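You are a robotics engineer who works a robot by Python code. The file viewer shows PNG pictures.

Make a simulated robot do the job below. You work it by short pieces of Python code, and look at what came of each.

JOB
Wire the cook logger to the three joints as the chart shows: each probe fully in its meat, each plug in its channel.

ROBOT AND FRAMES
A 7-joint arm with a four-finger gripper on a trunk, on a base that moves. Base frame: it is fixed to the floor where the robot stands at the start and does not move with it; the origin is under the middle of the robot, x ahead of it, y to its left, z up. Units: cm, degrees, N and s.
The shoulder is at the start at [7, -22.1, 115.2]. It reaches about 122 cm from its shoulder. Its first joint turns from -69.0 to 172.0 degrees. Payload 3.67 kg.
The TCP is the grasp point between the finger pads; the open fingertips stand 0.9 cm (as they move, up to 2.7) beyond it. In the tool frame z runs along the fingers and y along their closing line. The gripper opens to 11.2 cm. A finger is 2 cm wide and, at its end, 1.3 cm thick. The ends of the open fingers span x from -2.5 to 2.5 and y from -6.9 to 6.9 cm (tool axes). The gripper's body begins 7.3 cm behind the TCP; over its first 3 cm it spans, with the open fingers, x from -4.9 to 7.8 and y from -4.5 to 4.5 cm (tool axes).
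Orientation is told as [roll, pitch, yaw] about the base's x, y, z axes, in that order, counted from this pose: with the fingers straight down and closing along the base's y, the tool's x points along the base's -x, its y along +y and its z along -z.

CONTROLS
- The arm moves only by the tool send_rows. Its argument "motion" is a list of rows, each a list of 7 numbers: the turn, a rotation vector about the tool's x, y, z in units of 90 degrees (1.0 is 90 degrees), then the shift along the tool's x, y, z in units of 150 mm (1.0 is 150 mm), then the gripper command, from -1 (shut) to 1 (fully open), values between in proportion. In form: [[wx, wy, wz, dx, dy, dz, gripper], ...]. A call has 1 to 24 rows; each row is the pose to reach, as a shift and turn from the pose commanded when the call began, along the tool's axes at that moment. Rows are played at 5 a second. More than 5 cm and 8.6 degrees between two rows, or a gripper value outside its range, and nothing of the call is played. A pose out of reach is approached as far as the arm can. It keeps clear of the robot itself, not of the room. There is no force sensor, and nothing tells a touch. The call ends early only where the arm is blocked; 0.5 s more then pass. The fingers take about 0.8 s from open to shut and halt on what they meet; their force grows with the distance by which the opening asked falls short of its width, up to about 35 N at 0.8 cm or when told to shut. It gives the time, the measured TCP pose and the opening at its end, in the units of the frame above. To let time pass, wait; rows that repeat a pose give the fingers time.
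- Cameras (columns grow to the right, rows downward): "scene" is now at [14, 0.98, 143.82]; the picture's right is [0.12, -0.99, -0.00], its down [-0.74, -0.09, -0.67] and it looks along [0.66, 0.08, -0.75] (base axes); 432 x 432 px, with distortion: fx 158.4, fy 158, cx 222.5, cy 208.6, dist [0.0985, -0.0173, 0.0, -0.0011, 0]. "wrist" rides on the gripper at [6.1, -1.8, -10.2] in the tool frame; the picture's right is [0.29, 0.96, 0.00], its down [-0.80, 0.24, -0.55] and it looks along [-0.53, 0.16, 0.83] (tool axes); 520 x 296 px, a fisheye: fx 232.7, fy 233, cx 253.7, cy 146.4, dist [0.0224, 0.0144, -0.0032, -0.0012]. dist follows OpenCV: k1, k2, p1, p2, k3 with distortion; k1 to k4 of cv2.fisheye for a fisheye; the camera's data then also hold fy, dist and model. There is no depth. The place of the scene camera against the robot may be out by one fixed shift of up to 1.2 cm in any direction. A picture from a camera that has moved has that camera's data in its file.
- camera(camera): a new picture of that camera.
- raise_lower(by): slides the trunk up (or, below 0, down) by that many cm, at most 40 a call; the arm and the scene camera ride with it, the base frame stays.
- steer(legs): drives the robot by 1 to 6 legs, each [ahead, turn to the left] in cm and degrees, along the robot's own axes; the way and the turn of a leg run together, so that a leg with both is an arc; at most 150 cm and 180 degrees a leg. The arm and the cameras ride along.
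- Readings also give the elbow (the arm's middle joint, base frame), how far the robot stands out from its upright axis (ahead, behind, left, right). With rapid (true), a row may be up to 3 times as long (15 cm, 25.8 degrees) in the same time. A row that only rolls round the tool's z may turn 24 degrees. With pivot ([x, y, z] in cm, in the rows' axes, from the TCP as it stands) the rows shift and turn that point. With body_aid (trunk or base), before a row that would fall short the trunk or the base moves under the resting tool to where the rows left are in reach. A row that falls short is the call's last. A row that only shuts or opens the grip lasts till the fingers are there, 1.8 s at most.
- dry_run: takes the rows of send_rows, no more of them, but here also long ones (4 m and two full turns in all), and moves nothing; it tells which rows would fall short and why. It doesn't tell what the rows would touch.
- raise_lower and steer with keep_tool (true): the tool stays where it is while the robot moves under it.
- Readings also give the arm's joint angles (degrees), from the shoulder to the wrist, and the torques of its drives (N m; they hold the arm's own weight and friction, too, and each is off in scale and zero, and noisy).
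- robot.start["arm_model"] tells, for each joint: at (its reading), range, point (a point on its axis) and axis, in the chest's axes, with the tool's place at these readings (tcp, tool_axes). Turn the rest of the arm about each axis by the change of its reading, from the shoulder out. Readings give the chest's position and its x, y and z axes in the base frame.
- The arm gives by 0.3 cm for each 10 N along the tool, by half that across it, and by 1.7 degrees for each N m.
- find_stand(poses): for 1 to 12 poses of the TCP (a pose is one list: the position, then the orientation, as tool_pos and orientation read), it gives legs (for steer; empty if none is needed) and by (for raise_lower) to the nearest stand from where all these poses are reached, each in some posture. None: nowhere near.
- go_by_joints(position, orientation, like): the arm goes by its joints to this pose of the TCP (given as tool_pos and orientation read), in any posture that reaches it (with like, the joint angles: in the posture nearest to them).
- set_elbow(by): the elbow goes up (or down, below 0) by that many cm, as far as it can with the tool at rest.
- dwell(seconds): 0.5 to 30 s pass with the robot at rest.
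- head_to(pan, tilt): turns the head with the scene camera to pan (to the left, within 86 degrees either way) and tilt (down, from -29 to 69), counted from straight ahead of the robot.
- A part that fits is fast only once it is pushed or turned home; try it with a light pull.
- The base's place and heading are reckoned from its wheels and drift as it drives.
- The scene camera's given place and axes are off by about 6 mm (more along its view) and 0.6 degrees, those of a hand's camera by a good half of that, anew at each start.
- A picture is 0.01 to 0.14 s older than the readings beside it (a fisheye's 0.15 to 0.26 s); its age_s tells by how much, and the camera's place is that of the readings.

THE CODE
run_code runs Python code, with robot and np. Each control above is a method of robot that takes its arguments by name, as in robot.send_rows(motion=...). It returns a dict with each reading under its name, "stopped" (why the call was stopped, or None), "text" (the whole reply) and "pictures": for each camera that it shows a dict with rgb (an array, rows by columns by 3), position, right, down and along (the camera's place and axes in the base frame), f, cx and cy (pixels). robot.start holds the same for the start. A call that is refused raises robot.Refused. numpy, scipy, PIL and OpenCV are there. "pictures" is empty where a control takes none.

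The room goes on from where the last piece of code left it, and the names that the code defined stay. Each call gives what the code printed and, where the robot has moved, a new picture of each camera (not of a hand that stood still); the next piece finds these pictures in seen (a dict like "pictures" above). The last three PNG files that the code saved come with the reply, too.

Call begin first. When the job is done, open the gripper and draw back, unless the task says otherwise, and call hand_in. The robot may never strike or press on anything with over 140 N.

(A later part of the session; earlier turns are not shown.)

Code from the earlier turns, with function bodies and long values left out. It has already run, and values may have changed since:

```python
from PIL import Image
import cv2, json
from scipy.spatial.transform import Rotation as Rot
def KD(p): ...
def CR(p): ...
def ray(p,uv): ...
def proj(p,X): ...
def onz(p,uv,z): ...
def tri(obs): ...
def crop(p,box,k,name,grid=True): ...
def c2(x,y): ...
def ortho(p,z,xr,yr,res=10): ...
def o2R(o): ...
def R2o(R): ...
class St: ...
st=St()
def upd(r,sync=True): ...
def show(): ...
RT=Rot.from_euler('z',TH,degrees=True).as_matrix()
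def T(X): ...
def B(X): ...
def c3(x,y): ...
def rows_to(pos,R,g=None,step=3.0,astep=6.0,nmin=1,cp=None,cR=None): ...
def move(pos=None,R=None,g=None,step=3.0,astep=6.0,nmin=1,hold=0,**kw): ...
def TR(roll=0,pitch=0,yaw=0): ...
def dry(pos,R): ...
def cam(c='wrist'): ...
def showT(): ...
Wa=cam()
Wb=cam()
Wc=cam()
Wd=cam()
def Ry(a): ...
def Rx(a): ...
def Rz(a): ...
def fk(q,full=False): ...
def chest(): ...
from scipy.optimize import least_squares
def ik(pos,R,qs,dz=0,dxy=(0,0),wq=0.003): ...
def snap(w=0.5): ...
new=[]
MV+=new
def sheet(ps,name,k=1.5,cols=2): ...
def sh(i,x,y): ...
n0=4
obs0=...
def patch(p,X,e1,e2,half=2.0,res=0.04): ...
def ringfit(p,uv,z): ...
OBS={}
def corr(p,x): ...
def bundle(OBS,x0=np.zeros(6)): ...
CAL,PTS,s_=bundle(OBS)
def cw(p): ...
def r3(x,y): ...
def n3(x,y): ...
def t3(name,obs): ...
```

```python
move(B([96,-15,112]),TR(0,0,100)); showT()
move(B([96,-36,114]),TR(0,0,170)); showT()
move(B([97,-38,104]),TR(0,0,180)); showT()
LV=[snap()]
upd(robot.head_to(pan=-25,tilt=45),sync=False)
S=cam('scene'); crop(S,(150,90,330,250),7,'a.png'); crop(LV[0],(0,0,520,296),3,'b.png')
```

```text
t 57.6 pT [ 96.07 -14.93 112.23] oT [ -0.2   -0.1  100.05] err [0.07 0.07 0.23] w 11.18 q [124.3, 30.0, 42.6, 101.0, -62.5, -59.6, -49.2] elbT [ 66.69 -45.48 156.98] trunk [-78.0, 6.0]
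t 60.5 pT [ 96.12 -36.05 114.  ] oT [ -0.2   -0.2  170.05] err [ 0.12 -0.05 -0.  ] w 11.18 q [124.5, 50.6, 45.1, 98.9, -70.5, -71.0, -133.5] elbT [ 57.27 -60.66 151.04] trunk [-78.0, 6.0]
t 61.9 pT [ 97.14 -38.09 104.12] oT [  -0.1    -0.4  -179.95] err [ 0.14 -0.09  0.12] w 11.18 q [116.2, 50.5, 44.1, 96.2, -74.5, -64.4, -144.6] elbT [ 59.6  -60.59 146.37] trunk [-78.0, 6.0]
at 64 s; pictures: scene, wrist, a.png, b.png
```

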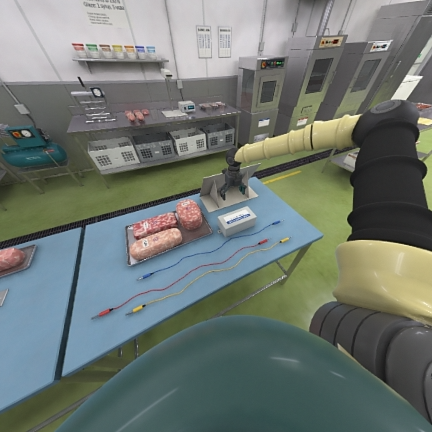

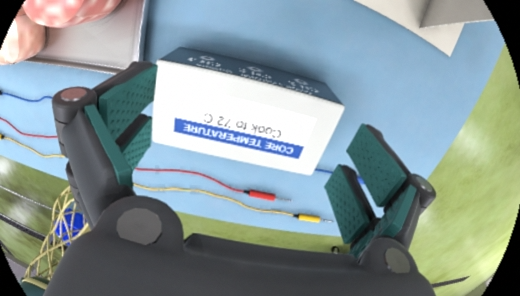

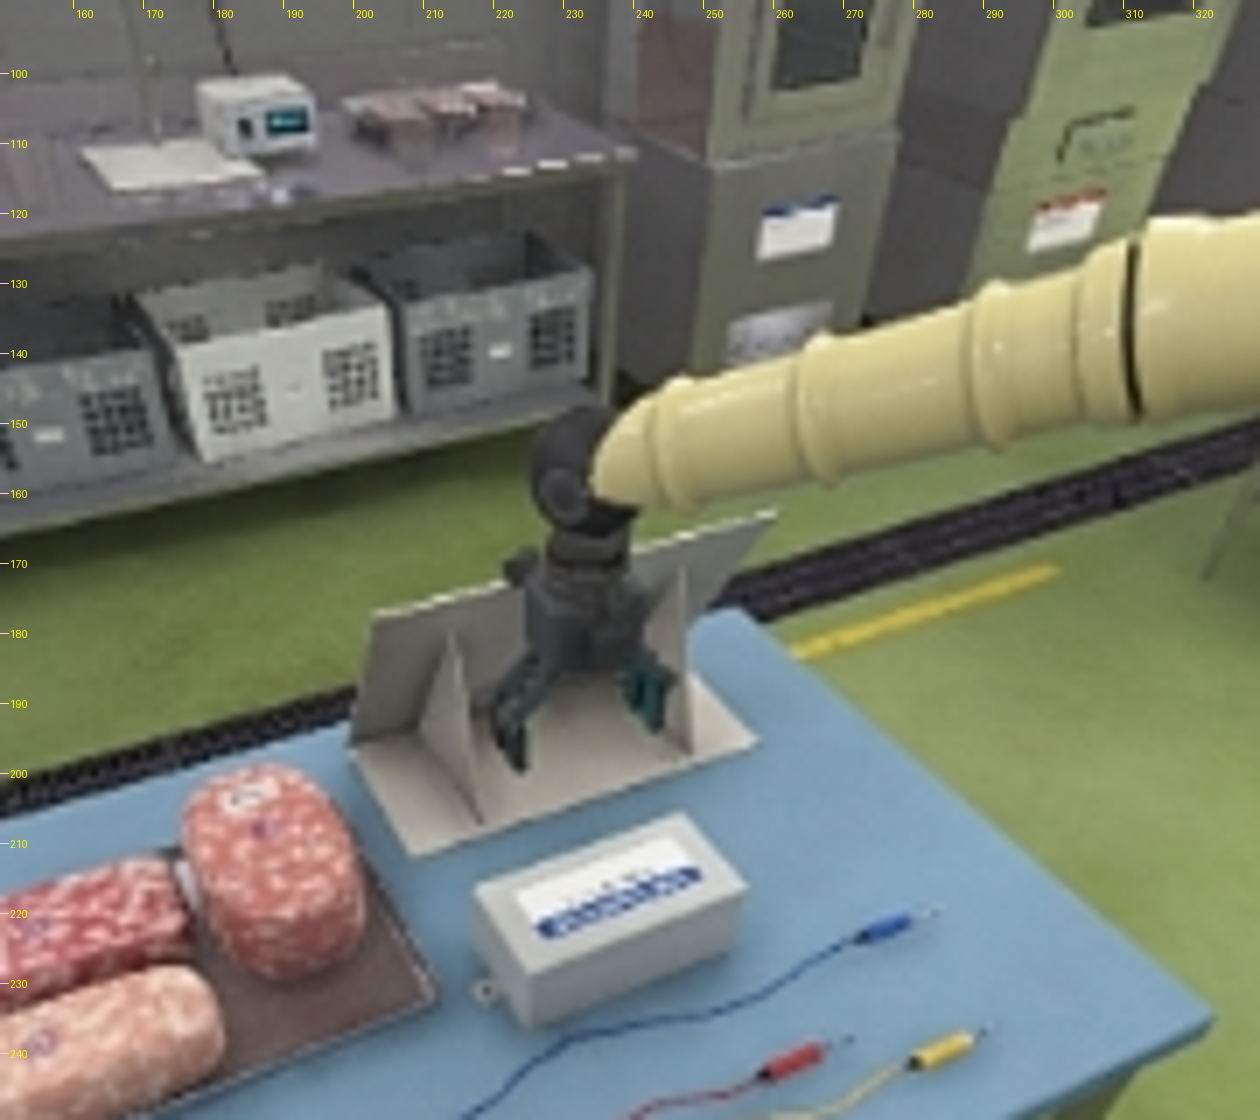

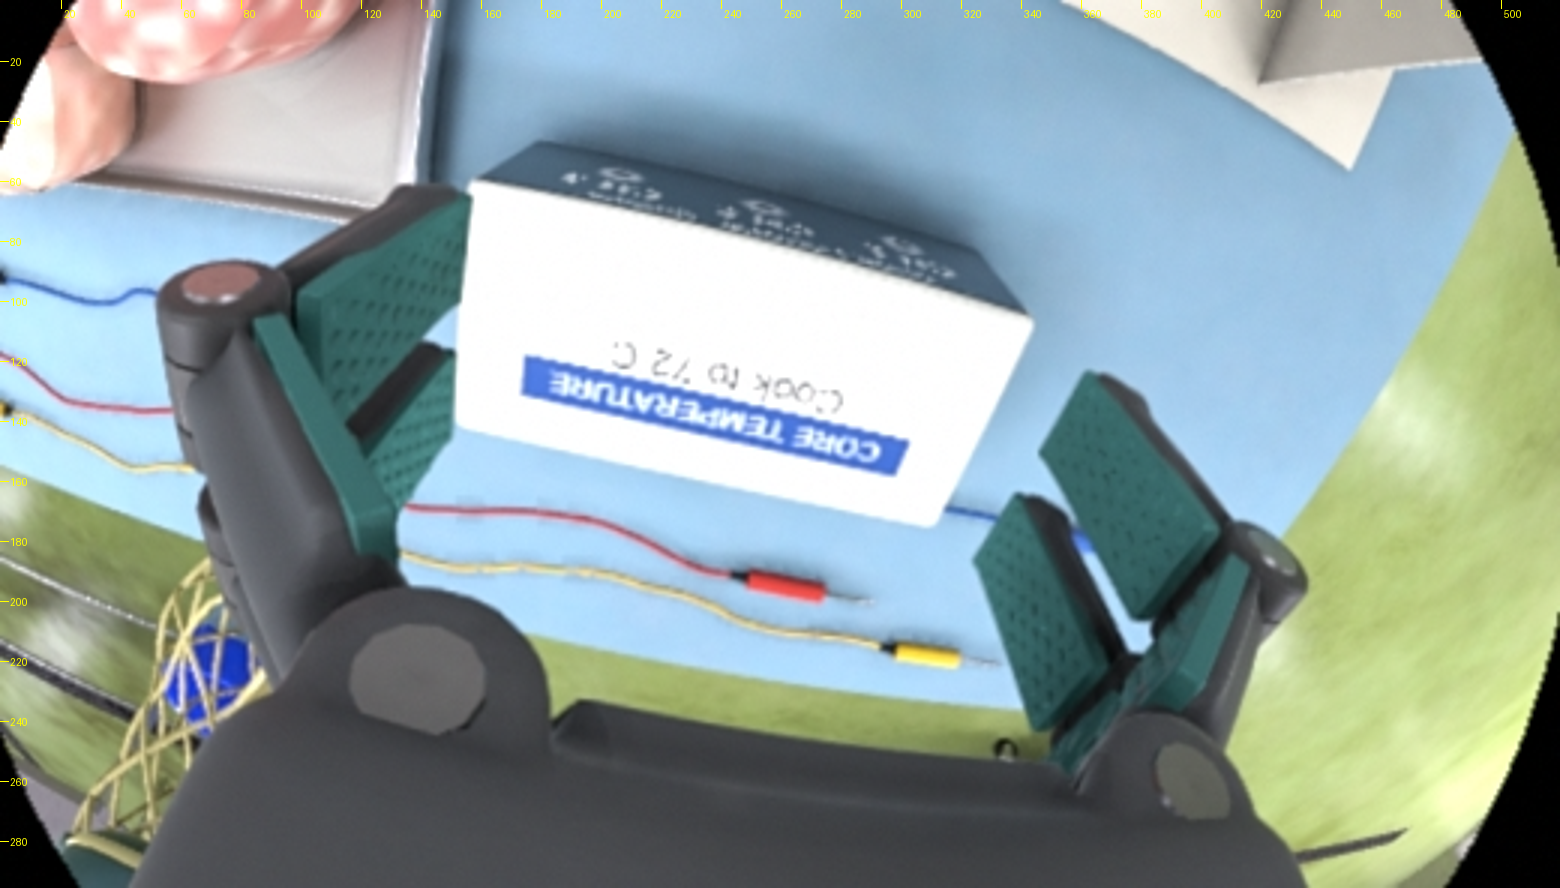

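```python
move(B([92,-36,114]),TR(0,0,170))
move(B([68,-12,124]),TR(0,0,90),g=-0.75,hold=2); showT()
upd(robot.head_to(pan=-17,tilt=35),sync=False)
Wg=snap(); S=cam('scene'); Sg=dict(S); Sg['tp']=st.p.copy(); Sg['tR']=st.R.copy()
# rectified view on the tool's x-z plane
def toolview(S,tp,tR,e1=0,off=0,xr=(-14,14),zr=(-30,6),k=25):
    from PIL import ImageDraw
    xs=np.arange(xr[0],xr[1],1/k); zs=np.arange(zr[0],zr[1],1/k); X,Z=np.meshgrid(xs,zs)
    L=np.zeros((X.size,3)); L[:,e1]=X.ravel(); L[:,1-e1]=off; L[:,2]=Z.ravel()
    uv=proj(S,tp+L@tR.T).astype(np.float32).reshape(X.shape+(2,))
    im=Image.fromarray(cv2.remap(S['rgb'],uv[...,0],uv[...,1],cv2.INTER_CUBIC)); d=ImageDraw.Draw(im)
    for x in range(xr[0],xr[1],2):
        for z in range(zr[0],zr[1],2):
            a,b=(x-xr[0])*k,(z-zr[0])*k; d.ellipse([a-1.5,b-1.5,a+1.5,b+1.5],fill=(255,0,0) if x==0 or z==0 else (255,255,0))
        d.text(((x-xr[0])*k,2),str(x),fill=(255,255,0))
    for z in range(zr[0],zr[1],2): d.text((2,(z-zr[0])*k),str(z),fill=(255,255,0))
    return im
toolview(S,st.p,st.R).save('a.png'); crop(Wg,(0,0,520,296),3,'b.png')
```

```text
t 68.3 pT [ 68.22 -12.13 124.15] oT [ 0.2   0.1  90.05] err [ 0.22 -0.13  0.15] w 1.38 q [146.4, 38.7, 46.9, 136.0, -59.1, -62.4, -17.3] elbT [ 52.52 -52.34 167.14] trunk [-78.0, 6.0]
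at 70 s; pictures: scene, wrist, a.png, b.png
```

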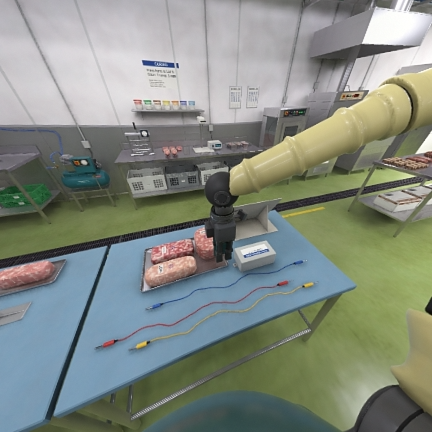

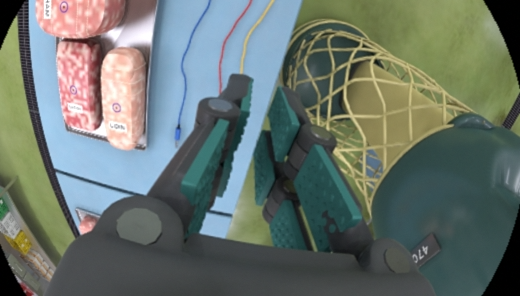

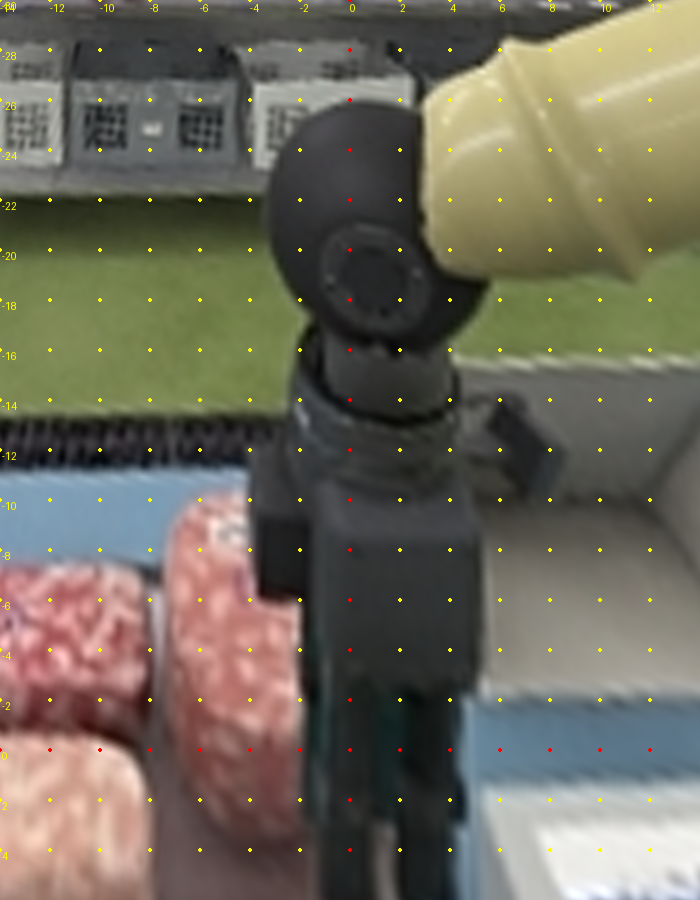

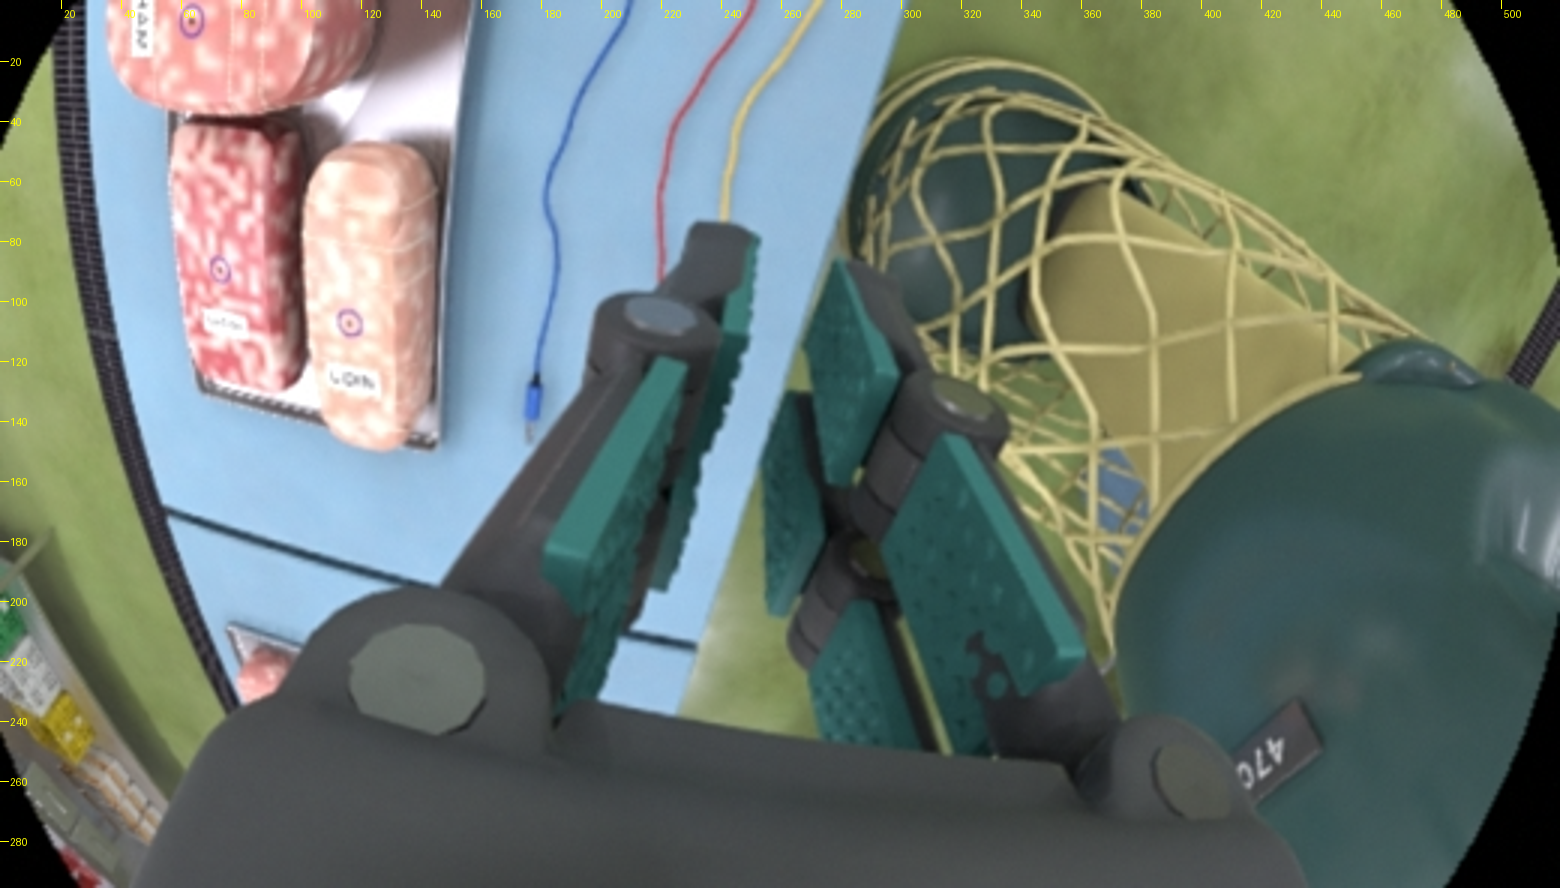

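```python
def intool(p):
    q=dict(cw(p)); q['position']=p['tR'].T@(q['position']-p['tp'])
    for k in ('right','down','along'): q[k]=p['tR'].T@q[k]
    return q
WT=intool(Wg); print(WT['position'],WT['along'])
def onplane(p,uv,n,d):
    r=ray(p,uv); n=np.array(n,float); return p['position']+r*(d-n@p['position'])/(n@r)
for uv in [(838,260),(803,345),(787,395),(760,460),(832,483),(897,378)]:
    print(uv,onplane(WT,n3(*uv),[0,1,0],0.69))
print(onplane(WT,n3(760,240),[1,0,0],2.5),onplane(WT,n3(838,260),[1,0,0],2.5))
move(B([92,-36,112]),TR(0,0,170),g=0.2)
move(B([100,-38.5,102]),TR(0,0,182)); LV.append(snap())
move(B([100.5,-38.5,93]),TR(0,0,182)); LV.append(snap()); showT()
crop(LV[-1],(0,0,520,296),3,None,False).rotate(180).save('a.png')
```

```text
[  6.11  -1.84 -10.08] [-0.53  0.16  0.83]
(838, 260) [2.53 0.69 1.94]
(803, 345) [0.57 0.69 2.24]
(787, 395) [-0.47  0.69  2.01]
(760, 460) [-2.35  0.69  2.28]
(832, 483) [ 1.    0.69 -2.73]
(897, 378) [ 3.    0.69 -3.3 ]
[ 2.5  -0.77  1.84] [2.5  0.71 2.03]
t 77.3 pT [100.49 -38.57  93.14] oT [   0.      0.   -178.15] err [-0.01 -0.07  0.14] w 6.66 q [105.3, 46.0, 44.6, 87.4, -75.7, -57.1, -148.9] elbT [ 64.3  -57.53 140.58] trunk [-78.0, 6.0]
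at 77 s; pictures: scene, wrist, a.png
```

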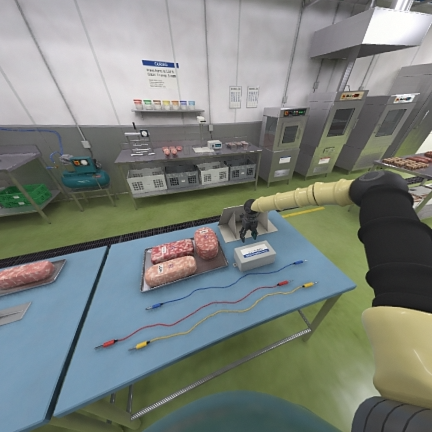

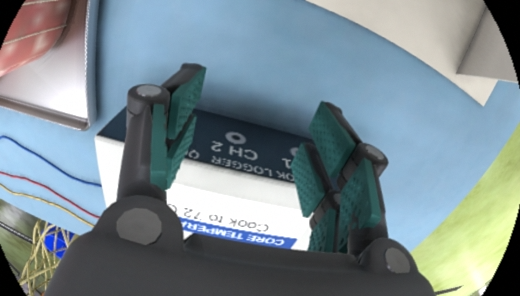

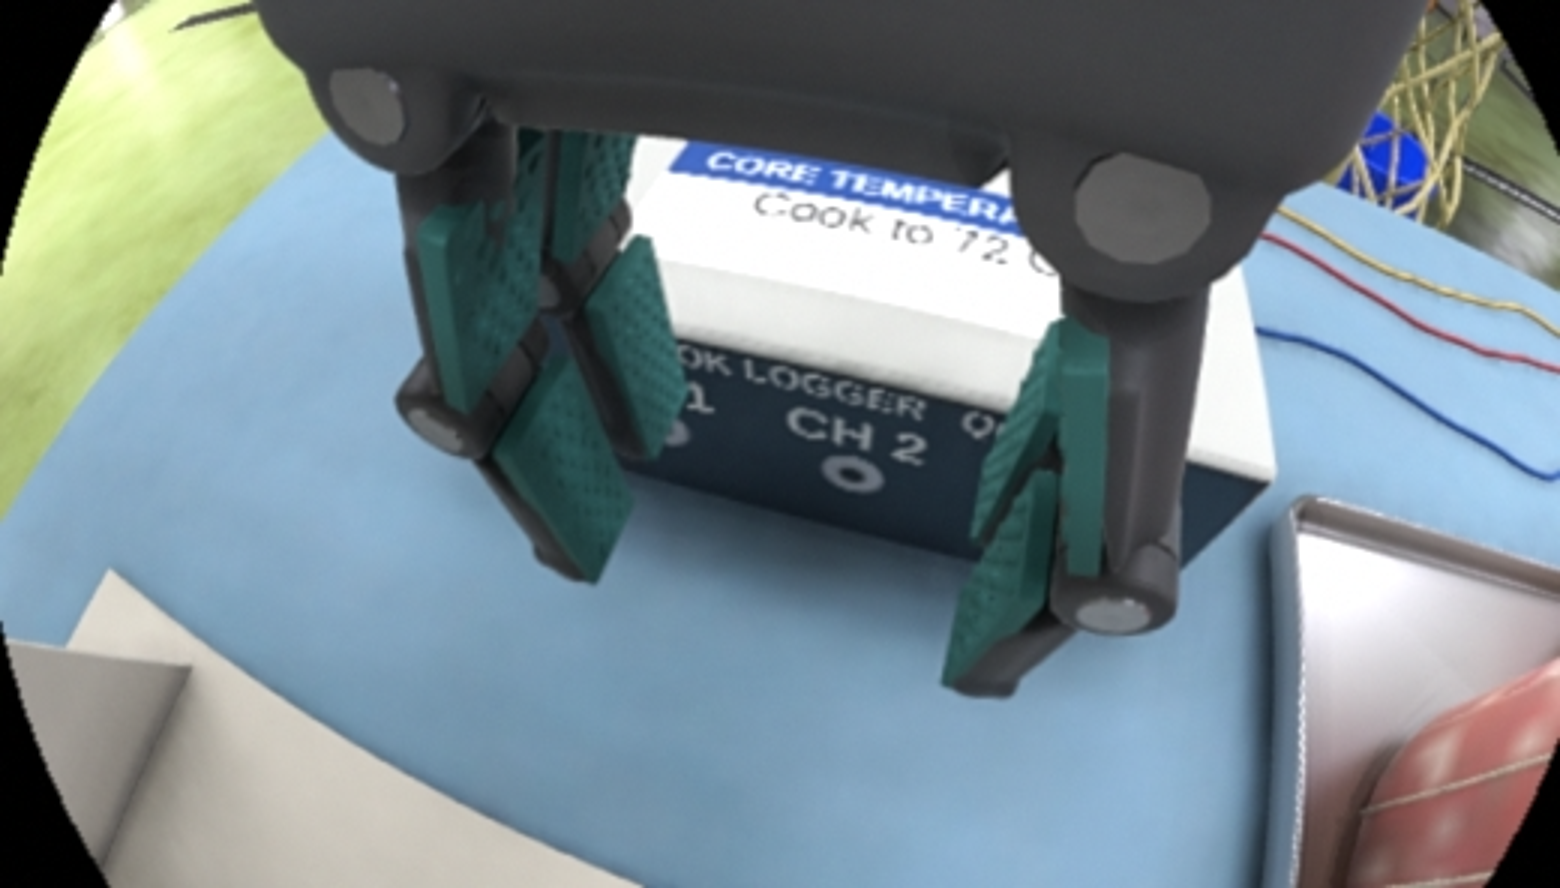

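```python
new=[]
for pos,yaw in [([101,-38.5,88],182),([101,-34,87],182),([101,-43,87],182),([101,-43,94],190),([101,-35,94],174),([100.5,-38.5,86],182)]:
    move(B(pos),TR(0,0,yaw),g=1.0,step=2,hold=1); new.append(snap())
showT(); LV+=new
sheet(new,'a.png')
```

```text
t 88.9 pT [100.58 -38.7   86.09] oT [   0.1    -0.2  -178.15] err [ 0.08 -0.2   0.09] w 11.17 q [100.0, 43.5, 43.3, 83.8, -75.7, -52.1, -149.7] elbT [ 66.44 -56.06 137.27] trunk [-77.6, 6.4]
at 89 s; pictures: scene, wrist, a.png
```

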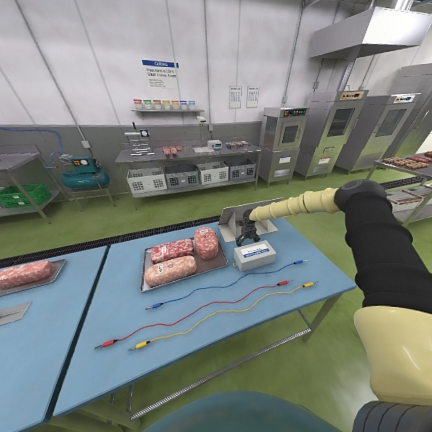

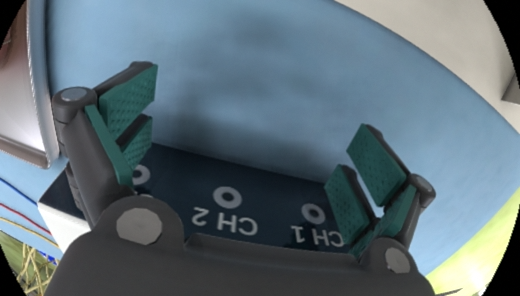

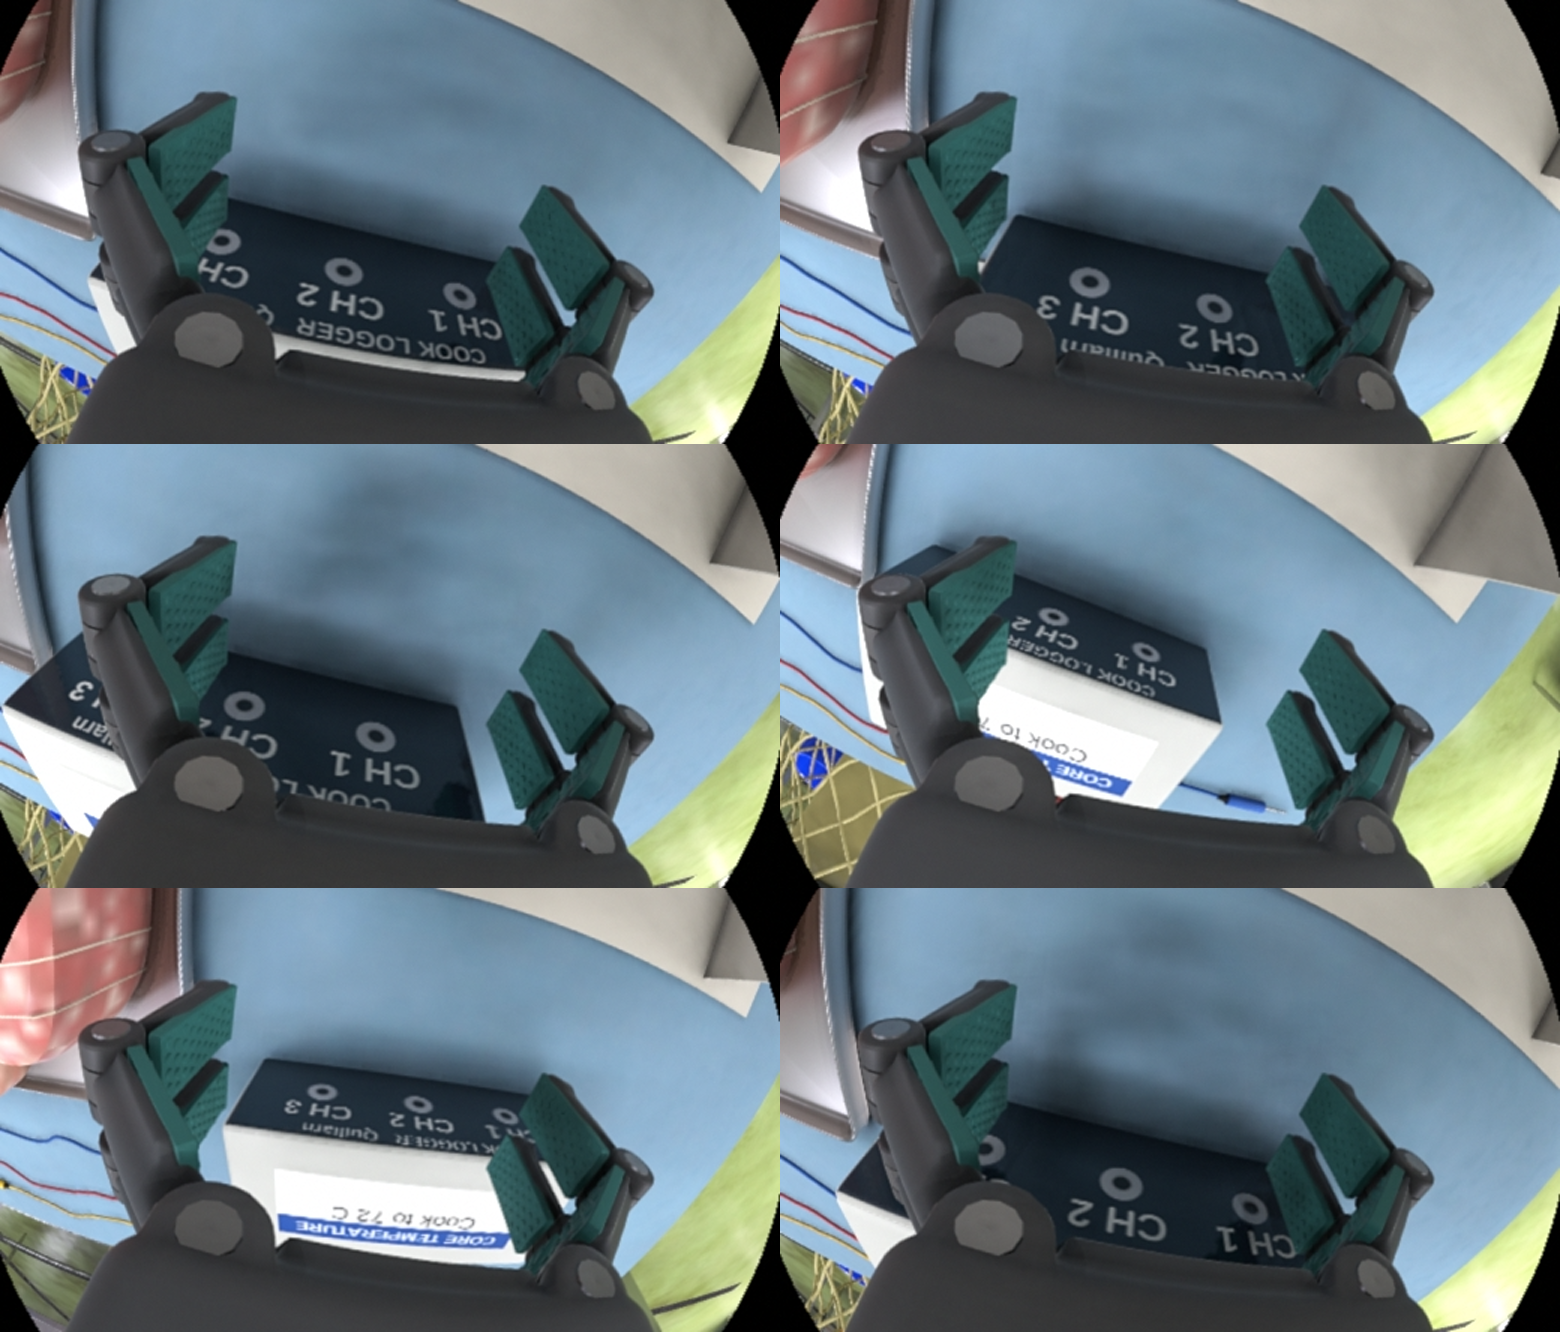

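```python
move(B([99.5,-38.5,100]),TR(0,0,182),g=0.0); move(B([94,-38,112]),TR(0,0,170))
from scipy.special import erf
so={'ch1':[(0,459,295),(2,375,737),(3,1144,652),(4,506,1115),(5,1249,1209)],
'ch2':[(0,343,271),(1,1213,308),(2,243,705),(3,1053,617),(4,417,1104),(5,1120,1183)],
'ch3':[(0,222,241),(1,1089,282),(4,322,1092)]}
EU=B([1,0,0]);EV=B([0,1,0]);EZ=np.array([0,0,1.])
fn=B([np.cos(np.radians(2.2)),np.sin(np.radians(2.2)),0]); ft=np.cross(EZ,fn)
def sockfit(p,uv,X0):
    X=onplane(p,uv,fn,fn@X0); im,A,Bb=patch(p,X,ft,EZ,1.0,0.03); v=im[...,0].astype(float)
    def f(x):
        r=np.hypot(A-x[0],Bb-x[1]); r2=np.hypot(A-x[7],Bb-x[8])
        return (x[2]+x[3]*(0.5*(1+erf((x[4]-r)/x[6]))-0.5*(1+erf((x[5]-r2)/x[6])))-v).ravel()
    s=least_squares(f,[0,0,20,90,.8,.35,.1,0,0],loss='soft_l1',f_scale=8); x=s.x
    return proj(p,X+x[0]*ft+x[1]*EZ),x
for k,o in so.items():
    X,e=tri([(cw(new[i]),sh(i,x,y)) for i,x,y in o]); OBS[k]=[]
    for i,x,y in o:
        uv,xx=sockfit(cw(new[i]),sh(i,x,y),X); print(k,i,uv,xx[4:7],xx[7:9]-xx[:2]); OBS[k].append((new[i],uv))
CAL,PTS,s_=bundle(OBS); print(s_.fun*.4)
```

```text
ch1 0 [306.17 196.56] [0.9  0.38 0.11] [-0.03 -0.03]
ch1 2 [250.16 194.61] [0.9  0.38 0.09] [-0.02 -0.04]
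ch1 3 [243.78 138.38] [ 0.92 -0.13  0.13] [-0.85 -0.88]
ch1 4 [336.69 151.72] [0.89 0.39 0.2 ] [-0.03 -0.07]
ch1 5 [312.96 212.91] [0.91 0.38 0.1 ] [-0.04 -0.03]
ch2 0 [228.79 180.47] [0.91 0.38 0.1 ] [-0.02 -0.04]
ch2 1 [289.35 204.78] [0.92 0.39 0.1 ] [-0.03 -0.02]
ch2 2 [162.44 174.01] [0.92 0.38 0.09] [-0.01 -0.03]
ch2 3 [181.94 114.76] [0.91 0.38 0.17] [-0.01 -0.07]
ch2 4 [278.56 143.87] [0.93 0.39 0.18] [-0.02 -0.07]
ch2 5 [227.06 196.57] [0.92 0.39 0.09] [-0.02 -0.03]
ch3 0 [147.93 160.59] [0.86 0.38 0.1 ] [ 0.06 -0.05]
ch3 1 [206.12 187.78] [0.91 0.39 0.1 ] [-0.   -0.06]
ch3 4 [214.34 135.53] [0.9  0.38 0.17] [-0.02 -0.07]
cal [ 0.2  -0.34  0.1  -0.6  -0.33  0.03] sd [0.06 0.08 0.07 0.12 0.12 0.08] rms px 0.5984660380625132
ham [107.94 -12.75  92.52] [0.03 0.03 0.09]
bacon [108.73   7.8   88.34] [0.05 0.04 0.11]
loin [94.63  8.83 89.86] [0.03 0.03 0.1 ]
ch1 [ 96.29 -44.52  85.86] [0.06 0.05 0.1 ]
ch2 [ 96.09 -38.44  85.86] [0.05 0.04 0.09]
ch3 [ 95.98 -32.39  85.98] [0.09 0.04 0.12]
[ 0.65  0.02 -0.14  0.02 -0.01 -0.45  0.02 -0.01  0.03 -0.13  0.4  -0.62 -0.56  0.13  0.1   0.19  0.35  0.16 -0.04 -0.28  0.06 -0.13 -0.   -0.24  0.11  0.38
  0.    0.03 -0.44 -0.46 -0.17  0.44 -0.1  -0.15 -0.22  0.28  0.77 -1.65 -0.61 -0.16  0.19  0.28 -0.63  1.24  0.29  0.67  0.97 -1.86  0.07  0.69 -0.34 -0.21
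  0.04  0.08 -1.04  1.16  0.16  0.5   0.26 -1.73  0.48  0.92 -0.84  1.09  0.26 -0.45  0.13 -0.69 -0.38  0.03]
at 92 s; pictures: scene, wrist
```

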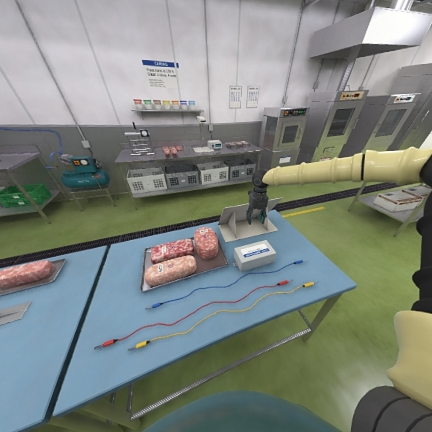

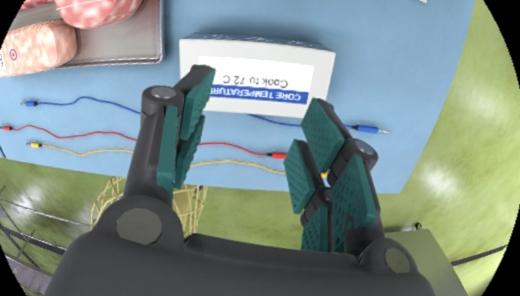

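```python
def shiftp(p,x):
    q=dict(p); Rr=Rot.from_rotvec(x[3:6],degrees=True).as_matrix()
    q['position']=p['tp']+x[:3]+Rr@(p['position']-p['tp'])
    for k in ('right','down','along'): q[k]=Rr@p[k]
    return q
def bundle2(OBS,sp=0.06,sa=0.1,spx=0.25):
    ks=list(OBS); X0=np.concatenate([tri(OBS[k])[0] for k in ks]); views=[]
    for k in ks:
        for p,uv in OBS[k]:
            if not any(p is v for v in views): views.append(p)
    idx={id(v):i for i,v in enumerate(views)}; n=6+len(X0)
    def f(x):
        V=[shiftp(corr(v,x),x[n+6*i:n+6*i+6]) for i,v in enumerate(views)]
        r=[(proj(V[idx[id(p)]],x[6+3*j:9+3*j])-uv)/spx for j,k in enumerate(ks) for p,uv in OBS[k]]
        d=x[n:].reshape(-1,6)
        return np.r_[np.concatenate(r),x[:3]/0.3,x[3:6]/0.35,(d[:,:3]/sp).ravel(),(d[:,3:]/sa).ravel()]
    s=least_squares(f,np.r_[np.zeros(6),X0,np.zeros(6*len(views))]); cov=np.linalg.inv(s.jac.T@s.jac); sd=np.sqrt(np.diag(cov))
    print('cal',s.x[:6],'sd',sd[:6],'chi2',2*s.cost,'dof',len(s.fun)-len(s.x))
    for j,k in enumerate(ks): print(k,T(s.x[6+3*j:9+3*j]),sd[6+3*j:9+3*j])
    return s.x[:6],{k:s.x[6+3*j:9+3*j] for j,k in enumerate(ks)},s
OBS['ch3']=OBS['ch3'][1:]; OBS['ch1']=[o for i,o in enumerate(OBS['ch1']) if i!=2]
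CAL,PTS,s_=bundle2(OBS)
print(T(onz(cw(Wg),n3(533,400),83)))
move(B([78,-5,108]),TR(0,0,100),g=1)
PV=[]
for pos,yaw in [([75,14,97],90),([72,22,93],90),([77,12,91],90)]:
    move(B(pos),TR(0,0,yaw)); PV.append(snap())
showT()
for i,p in enumerate(PV): crop(p,(0,0,520,296),3,'abc'[i]+'.png')
```

```text
cal [ 0.07 -0.09  0.07 -0.23 -0.05 -0.04] sd [0.09 0.11 0.13 0.15 0.16 0.12] chi2 21.10399938493031 dof 42
ham [107.94 -12.73  92.64] [0.05 0.04 0.16]
bacon [108.73   7.81  88.38] [0.06 0.05 0.17]
loin [94.6   8.8  90.02] [0.05 0.05 0.17]
ch1 [ 96.22 -44.49  85.98] [0.1  0.11 0.19]
ch2 [ 96.03 -38.43  86.  ] [0.09 0.06 0.17]
ch3 [ 95.87 -32.39  86.08] [0.15 0.06 0.22]
[80.43 16.41 83.  ]
t 101.8 pT [77.16 12.15 91.13] oT [ 0.4  -0.1  90.05] err [0.16 0.15 0.13] w 11.18 q [111.9, 0.0, 42.9, 109.5, -78.3, -39.9, 4.2] elbT [ 76.19 -19.56 149.17] trunk [-77.6, 6.4]
at 102 s; pictures: scene, wrist, a.png, b.png, c.png
```

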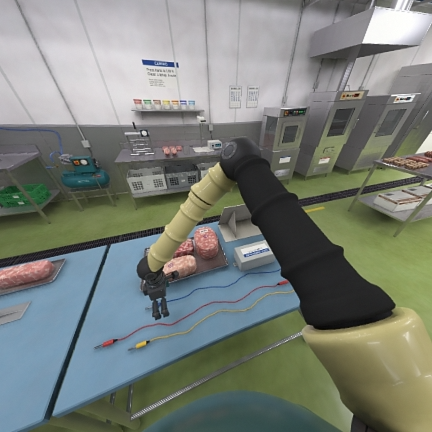

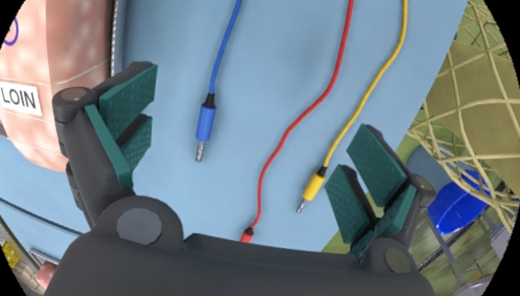

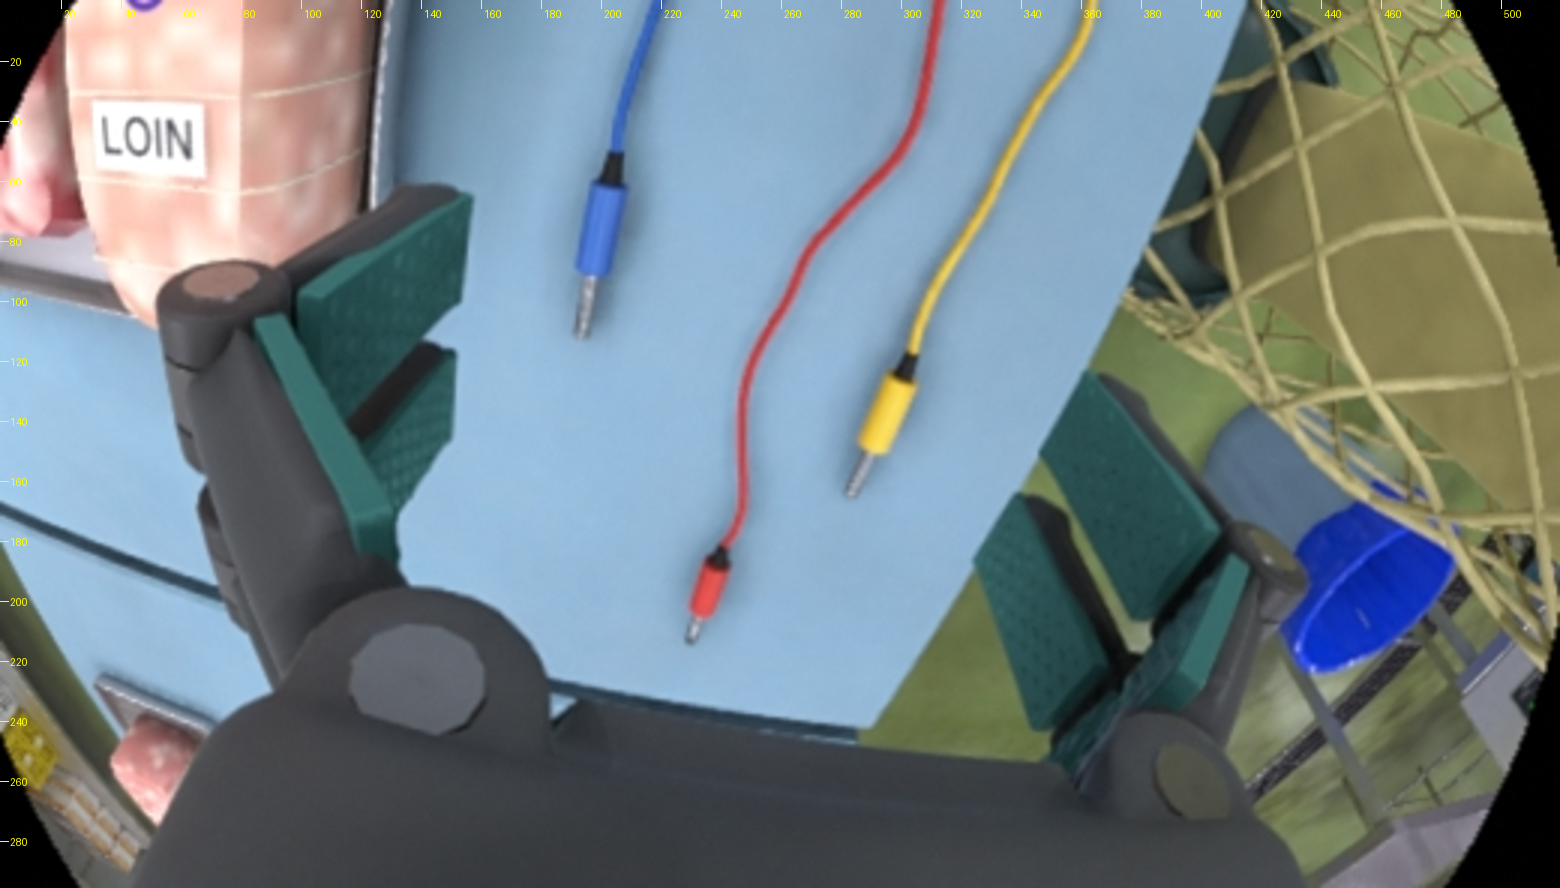

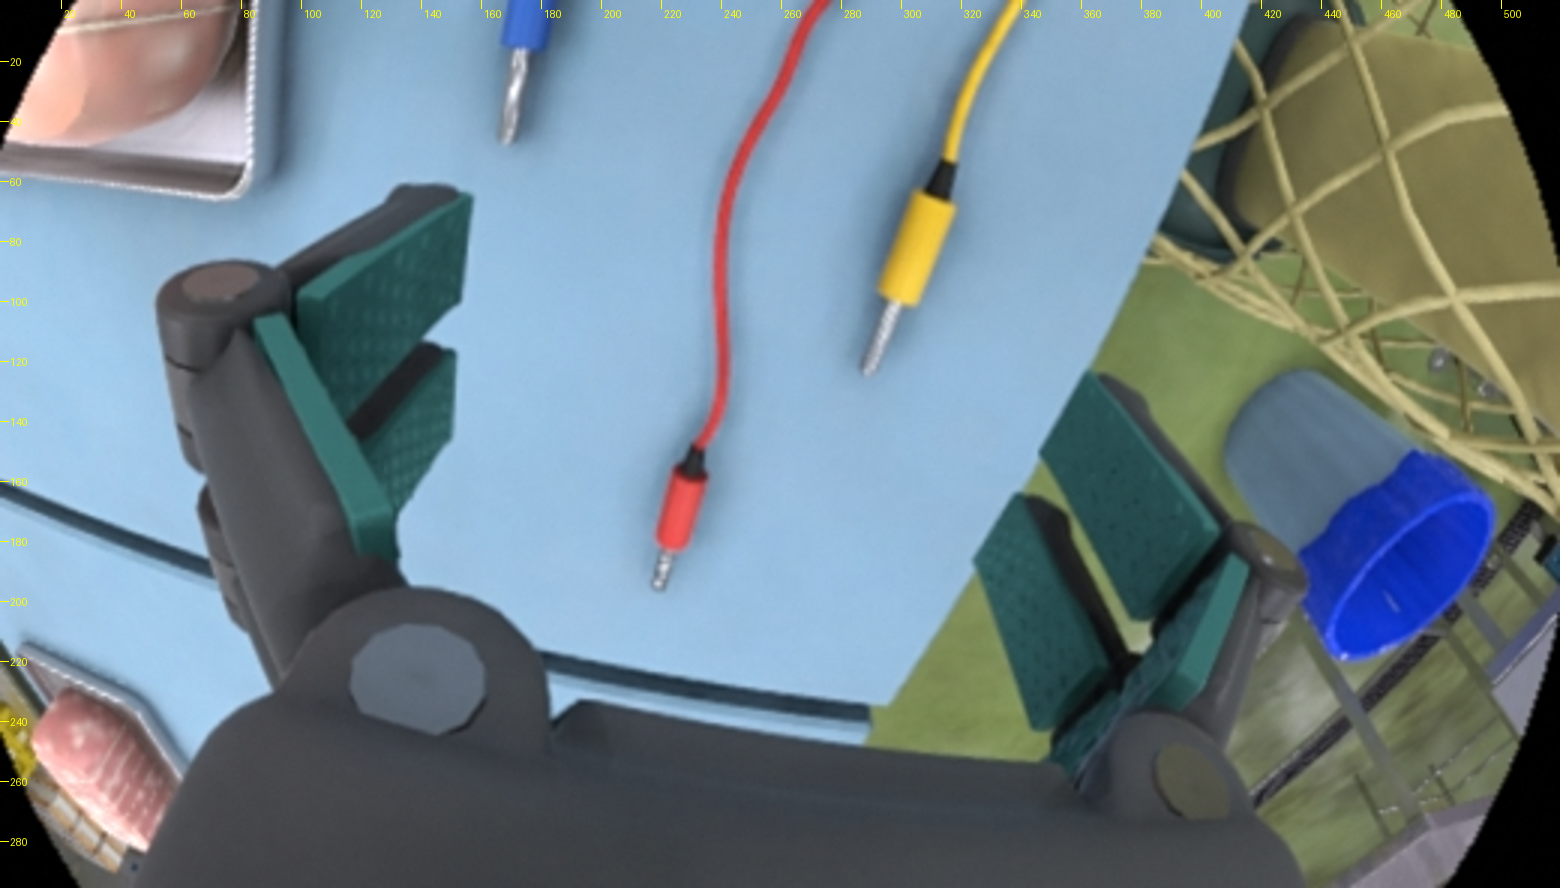

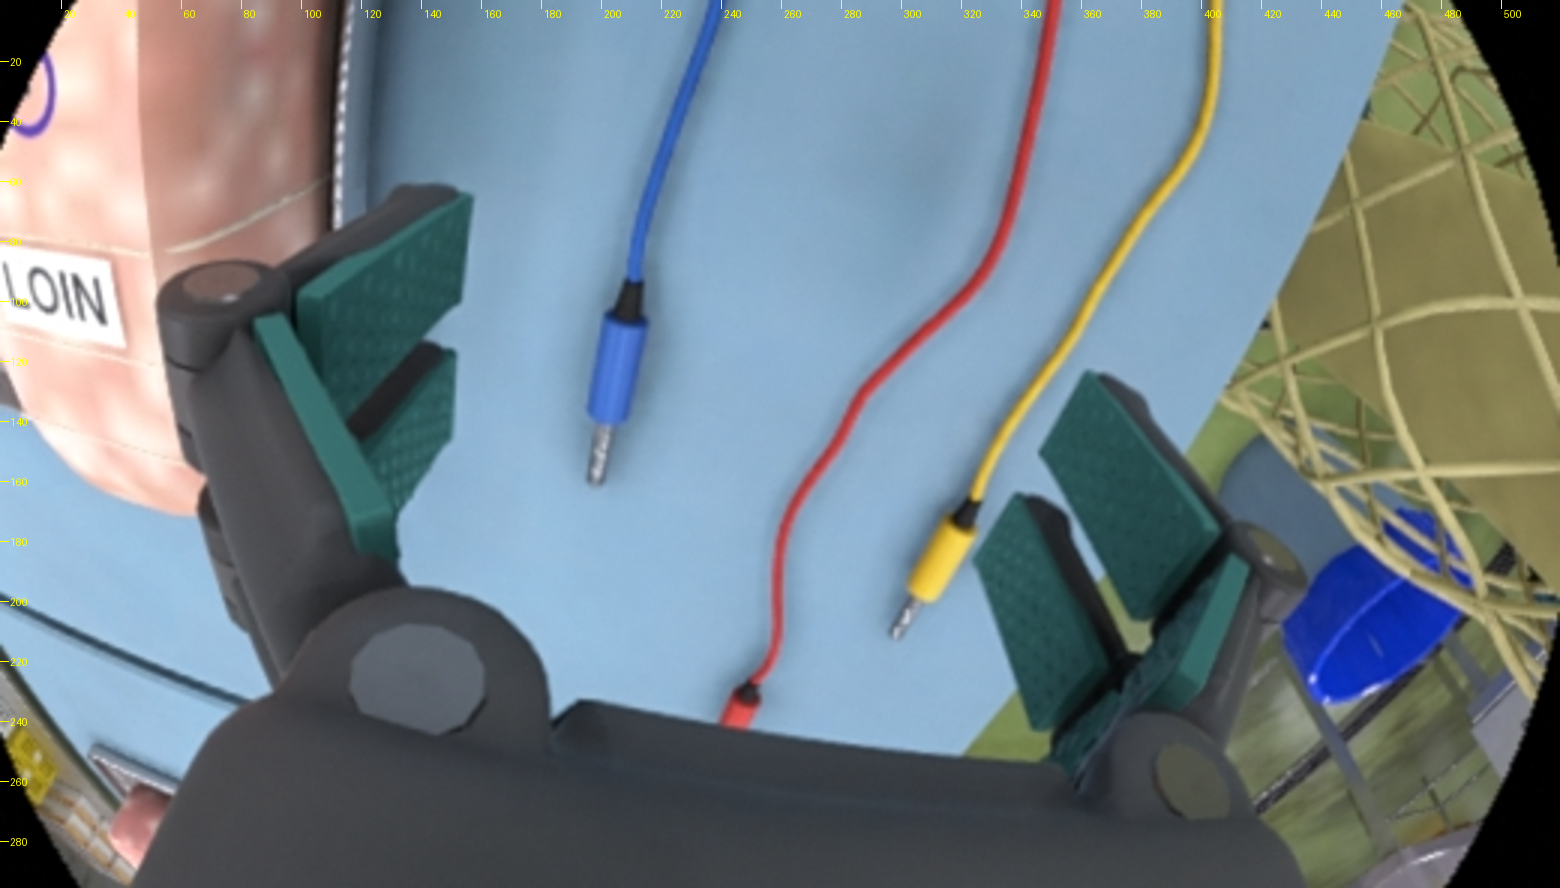

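```python
t3('blue tip',[(PV[0],n3(581,339)),(PV[1],n3(506,145)),(PV[2],n3(595,487))])
t3('blue boot end',[(PV[0],n3(616,153)),(PV[2],n3(634,282))])
t3('yel tip',[(PV[0],n3(850,496)),(PV[1],n3(867,376)),(PV[2],n3(895,639))])
t3('yel boot end',[(PV[0],n3(913,354)),(PV[1],n3(949,162)),(PV[2],n3(975,502))])
t3('red tip',[(PV[0],n3(690,644)),(PV[1],n3(658,590))])
t3('red boot end',[(PV[0],n3(724,548)),(PV[1],n3(699,450)),(PV[2],n3(754,684))])
def topview(p,c,z,half=6,res=0.02,e1=None,e2=None,step=1):
    # image: up=+u, left=+v, grid in table coords
    from PIL import ImageDraw
    im,A,Bb=patch(cw(p),B([c[0],c[1],z]),-EV,-EU,half,res); im=Image.fromarray(im); d=ImageDraw.Draw(im)
    for u in range(int(np.ceil(c[0]-half)),int(c[0]+half)+1,step):
        y=(c[0]+half-u)/res; d.text((2,y-5),str(u),fill=(255,255,0))
        for v in range(int(np.ceil(c[1]-half)),int(c[1]+half)+1,step):
            x=(c[1]+half-v)/res; d.ellipse([x-1,y-1,x+1,y+1],fill=(255,255,0))
    for v in range(int(np.ceil(c[1]-half)),int(c[1]+half)+1,step): d.text(((c[1]+half-v)/res-4,2),str(v),fill=(255,255,0))
    return np.array(im)
Image.fromarray(np.hstack([topview(PV[0],(80,17),82.9,5,.0125),topview(PV[1],(68,22),82.9,5,.0125)])).save('a.png')
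```

```text
blue tip [80.3  21.13 82.83] [ 0.7  0.3 -0.3 -0.2 -0.6 -0.2]
blue boot end [80.39 13.45 83.25] [ 0.6 -0.1 -0.7  0.1]
yel tip [67.35 25.55 82.82] [ 0.6  0.7 -0.2 -0.6 -0.5 -0.2]
yel boot end [67.54 18.01 82.89] [ 0.4  0.3 -0.3 -0.3 -0.2 -0.2]
red tip [71.95 38.18 82.39] [ 0.2 -0.1 -0.2  0.1]
red boot end [72.   30.23 82.71] [ 0.6  0.  -0.3 -0.1 -0.4  0. ]
at 102 s; pictures: a.png
```

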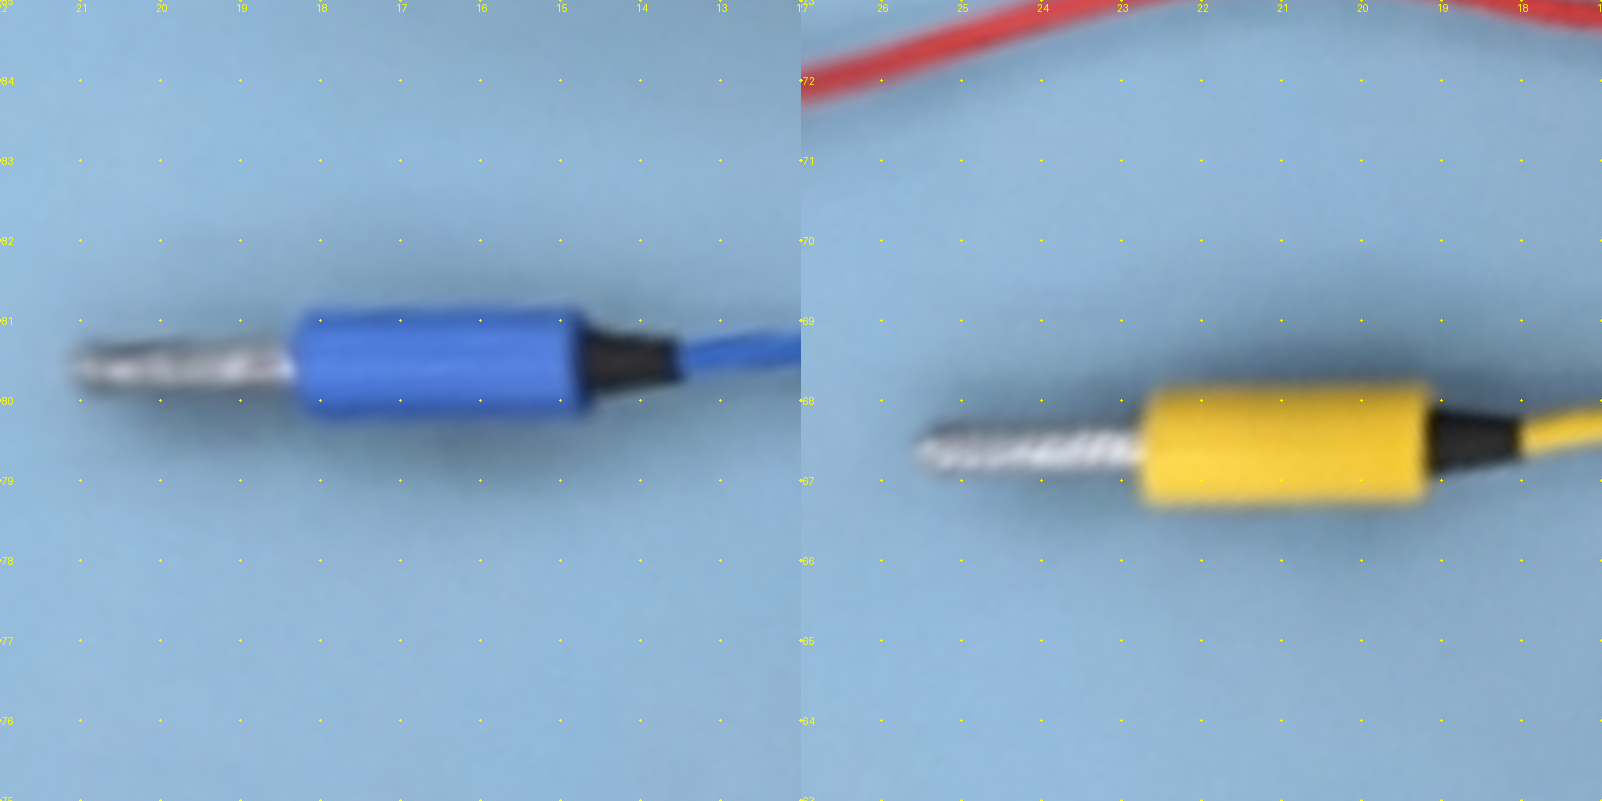

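```python
move(B([74,5,106]),TR(0,0,80))
move(B([74,-30,106]),TR(0,0,-20)); showT()
move(B([75,-46,98]),TR(0,0,-90)); showT()
QV=[snap()]
for pos,R in [([76,-58,92],TR(0,0,-90)),([76,-65,92],TR(0,0,-90))]:
    move(B(pos),R); QV.append(snap())
showT()
for i,p in enumerate(QV): crop(p,(0,0,520,296),3,'abc'[i]+'.png')
```

```text
t 107.2 pT [ 74.09 -30.02 106.09] oT [ -0.1    0.3  -20.15] err [ 0.09 -0.02  0.09] w 11.18 q [146.6, 32.0, 7.1, 131.3, -67.4, -33.4, 71.4] elbT [ 54.39 -49.32 167.63] trunk [-77.6, 6.4]
t 110.6 pT [ 75.04 -45.97  98.22] oT [ -0.2   -0.2  -89.75] err [0.04 0.03 0.22] w 11.18 q [141.4, 31.6, -12.0, 121.8, -53.9, -19.9, 111.9] elbT [ 57.1  -50.25 164.72] trunk [-77.6, 6.4]
t 114.9 pT [ 76.05 -65.1   92.25] oT [ -0.3    0.   -90.25] err [ 0.05 -0.1   0.25] w 11.18 q [140.1, 51.2, -15.1, 103.5, -55.2, -30.3, 93.0] elbT [ 50.13 -63.04 154.85] trunk [-77.6, 6.4]
at 115 s; pictures: scene, wrist, a.png, b.png, c.png
```

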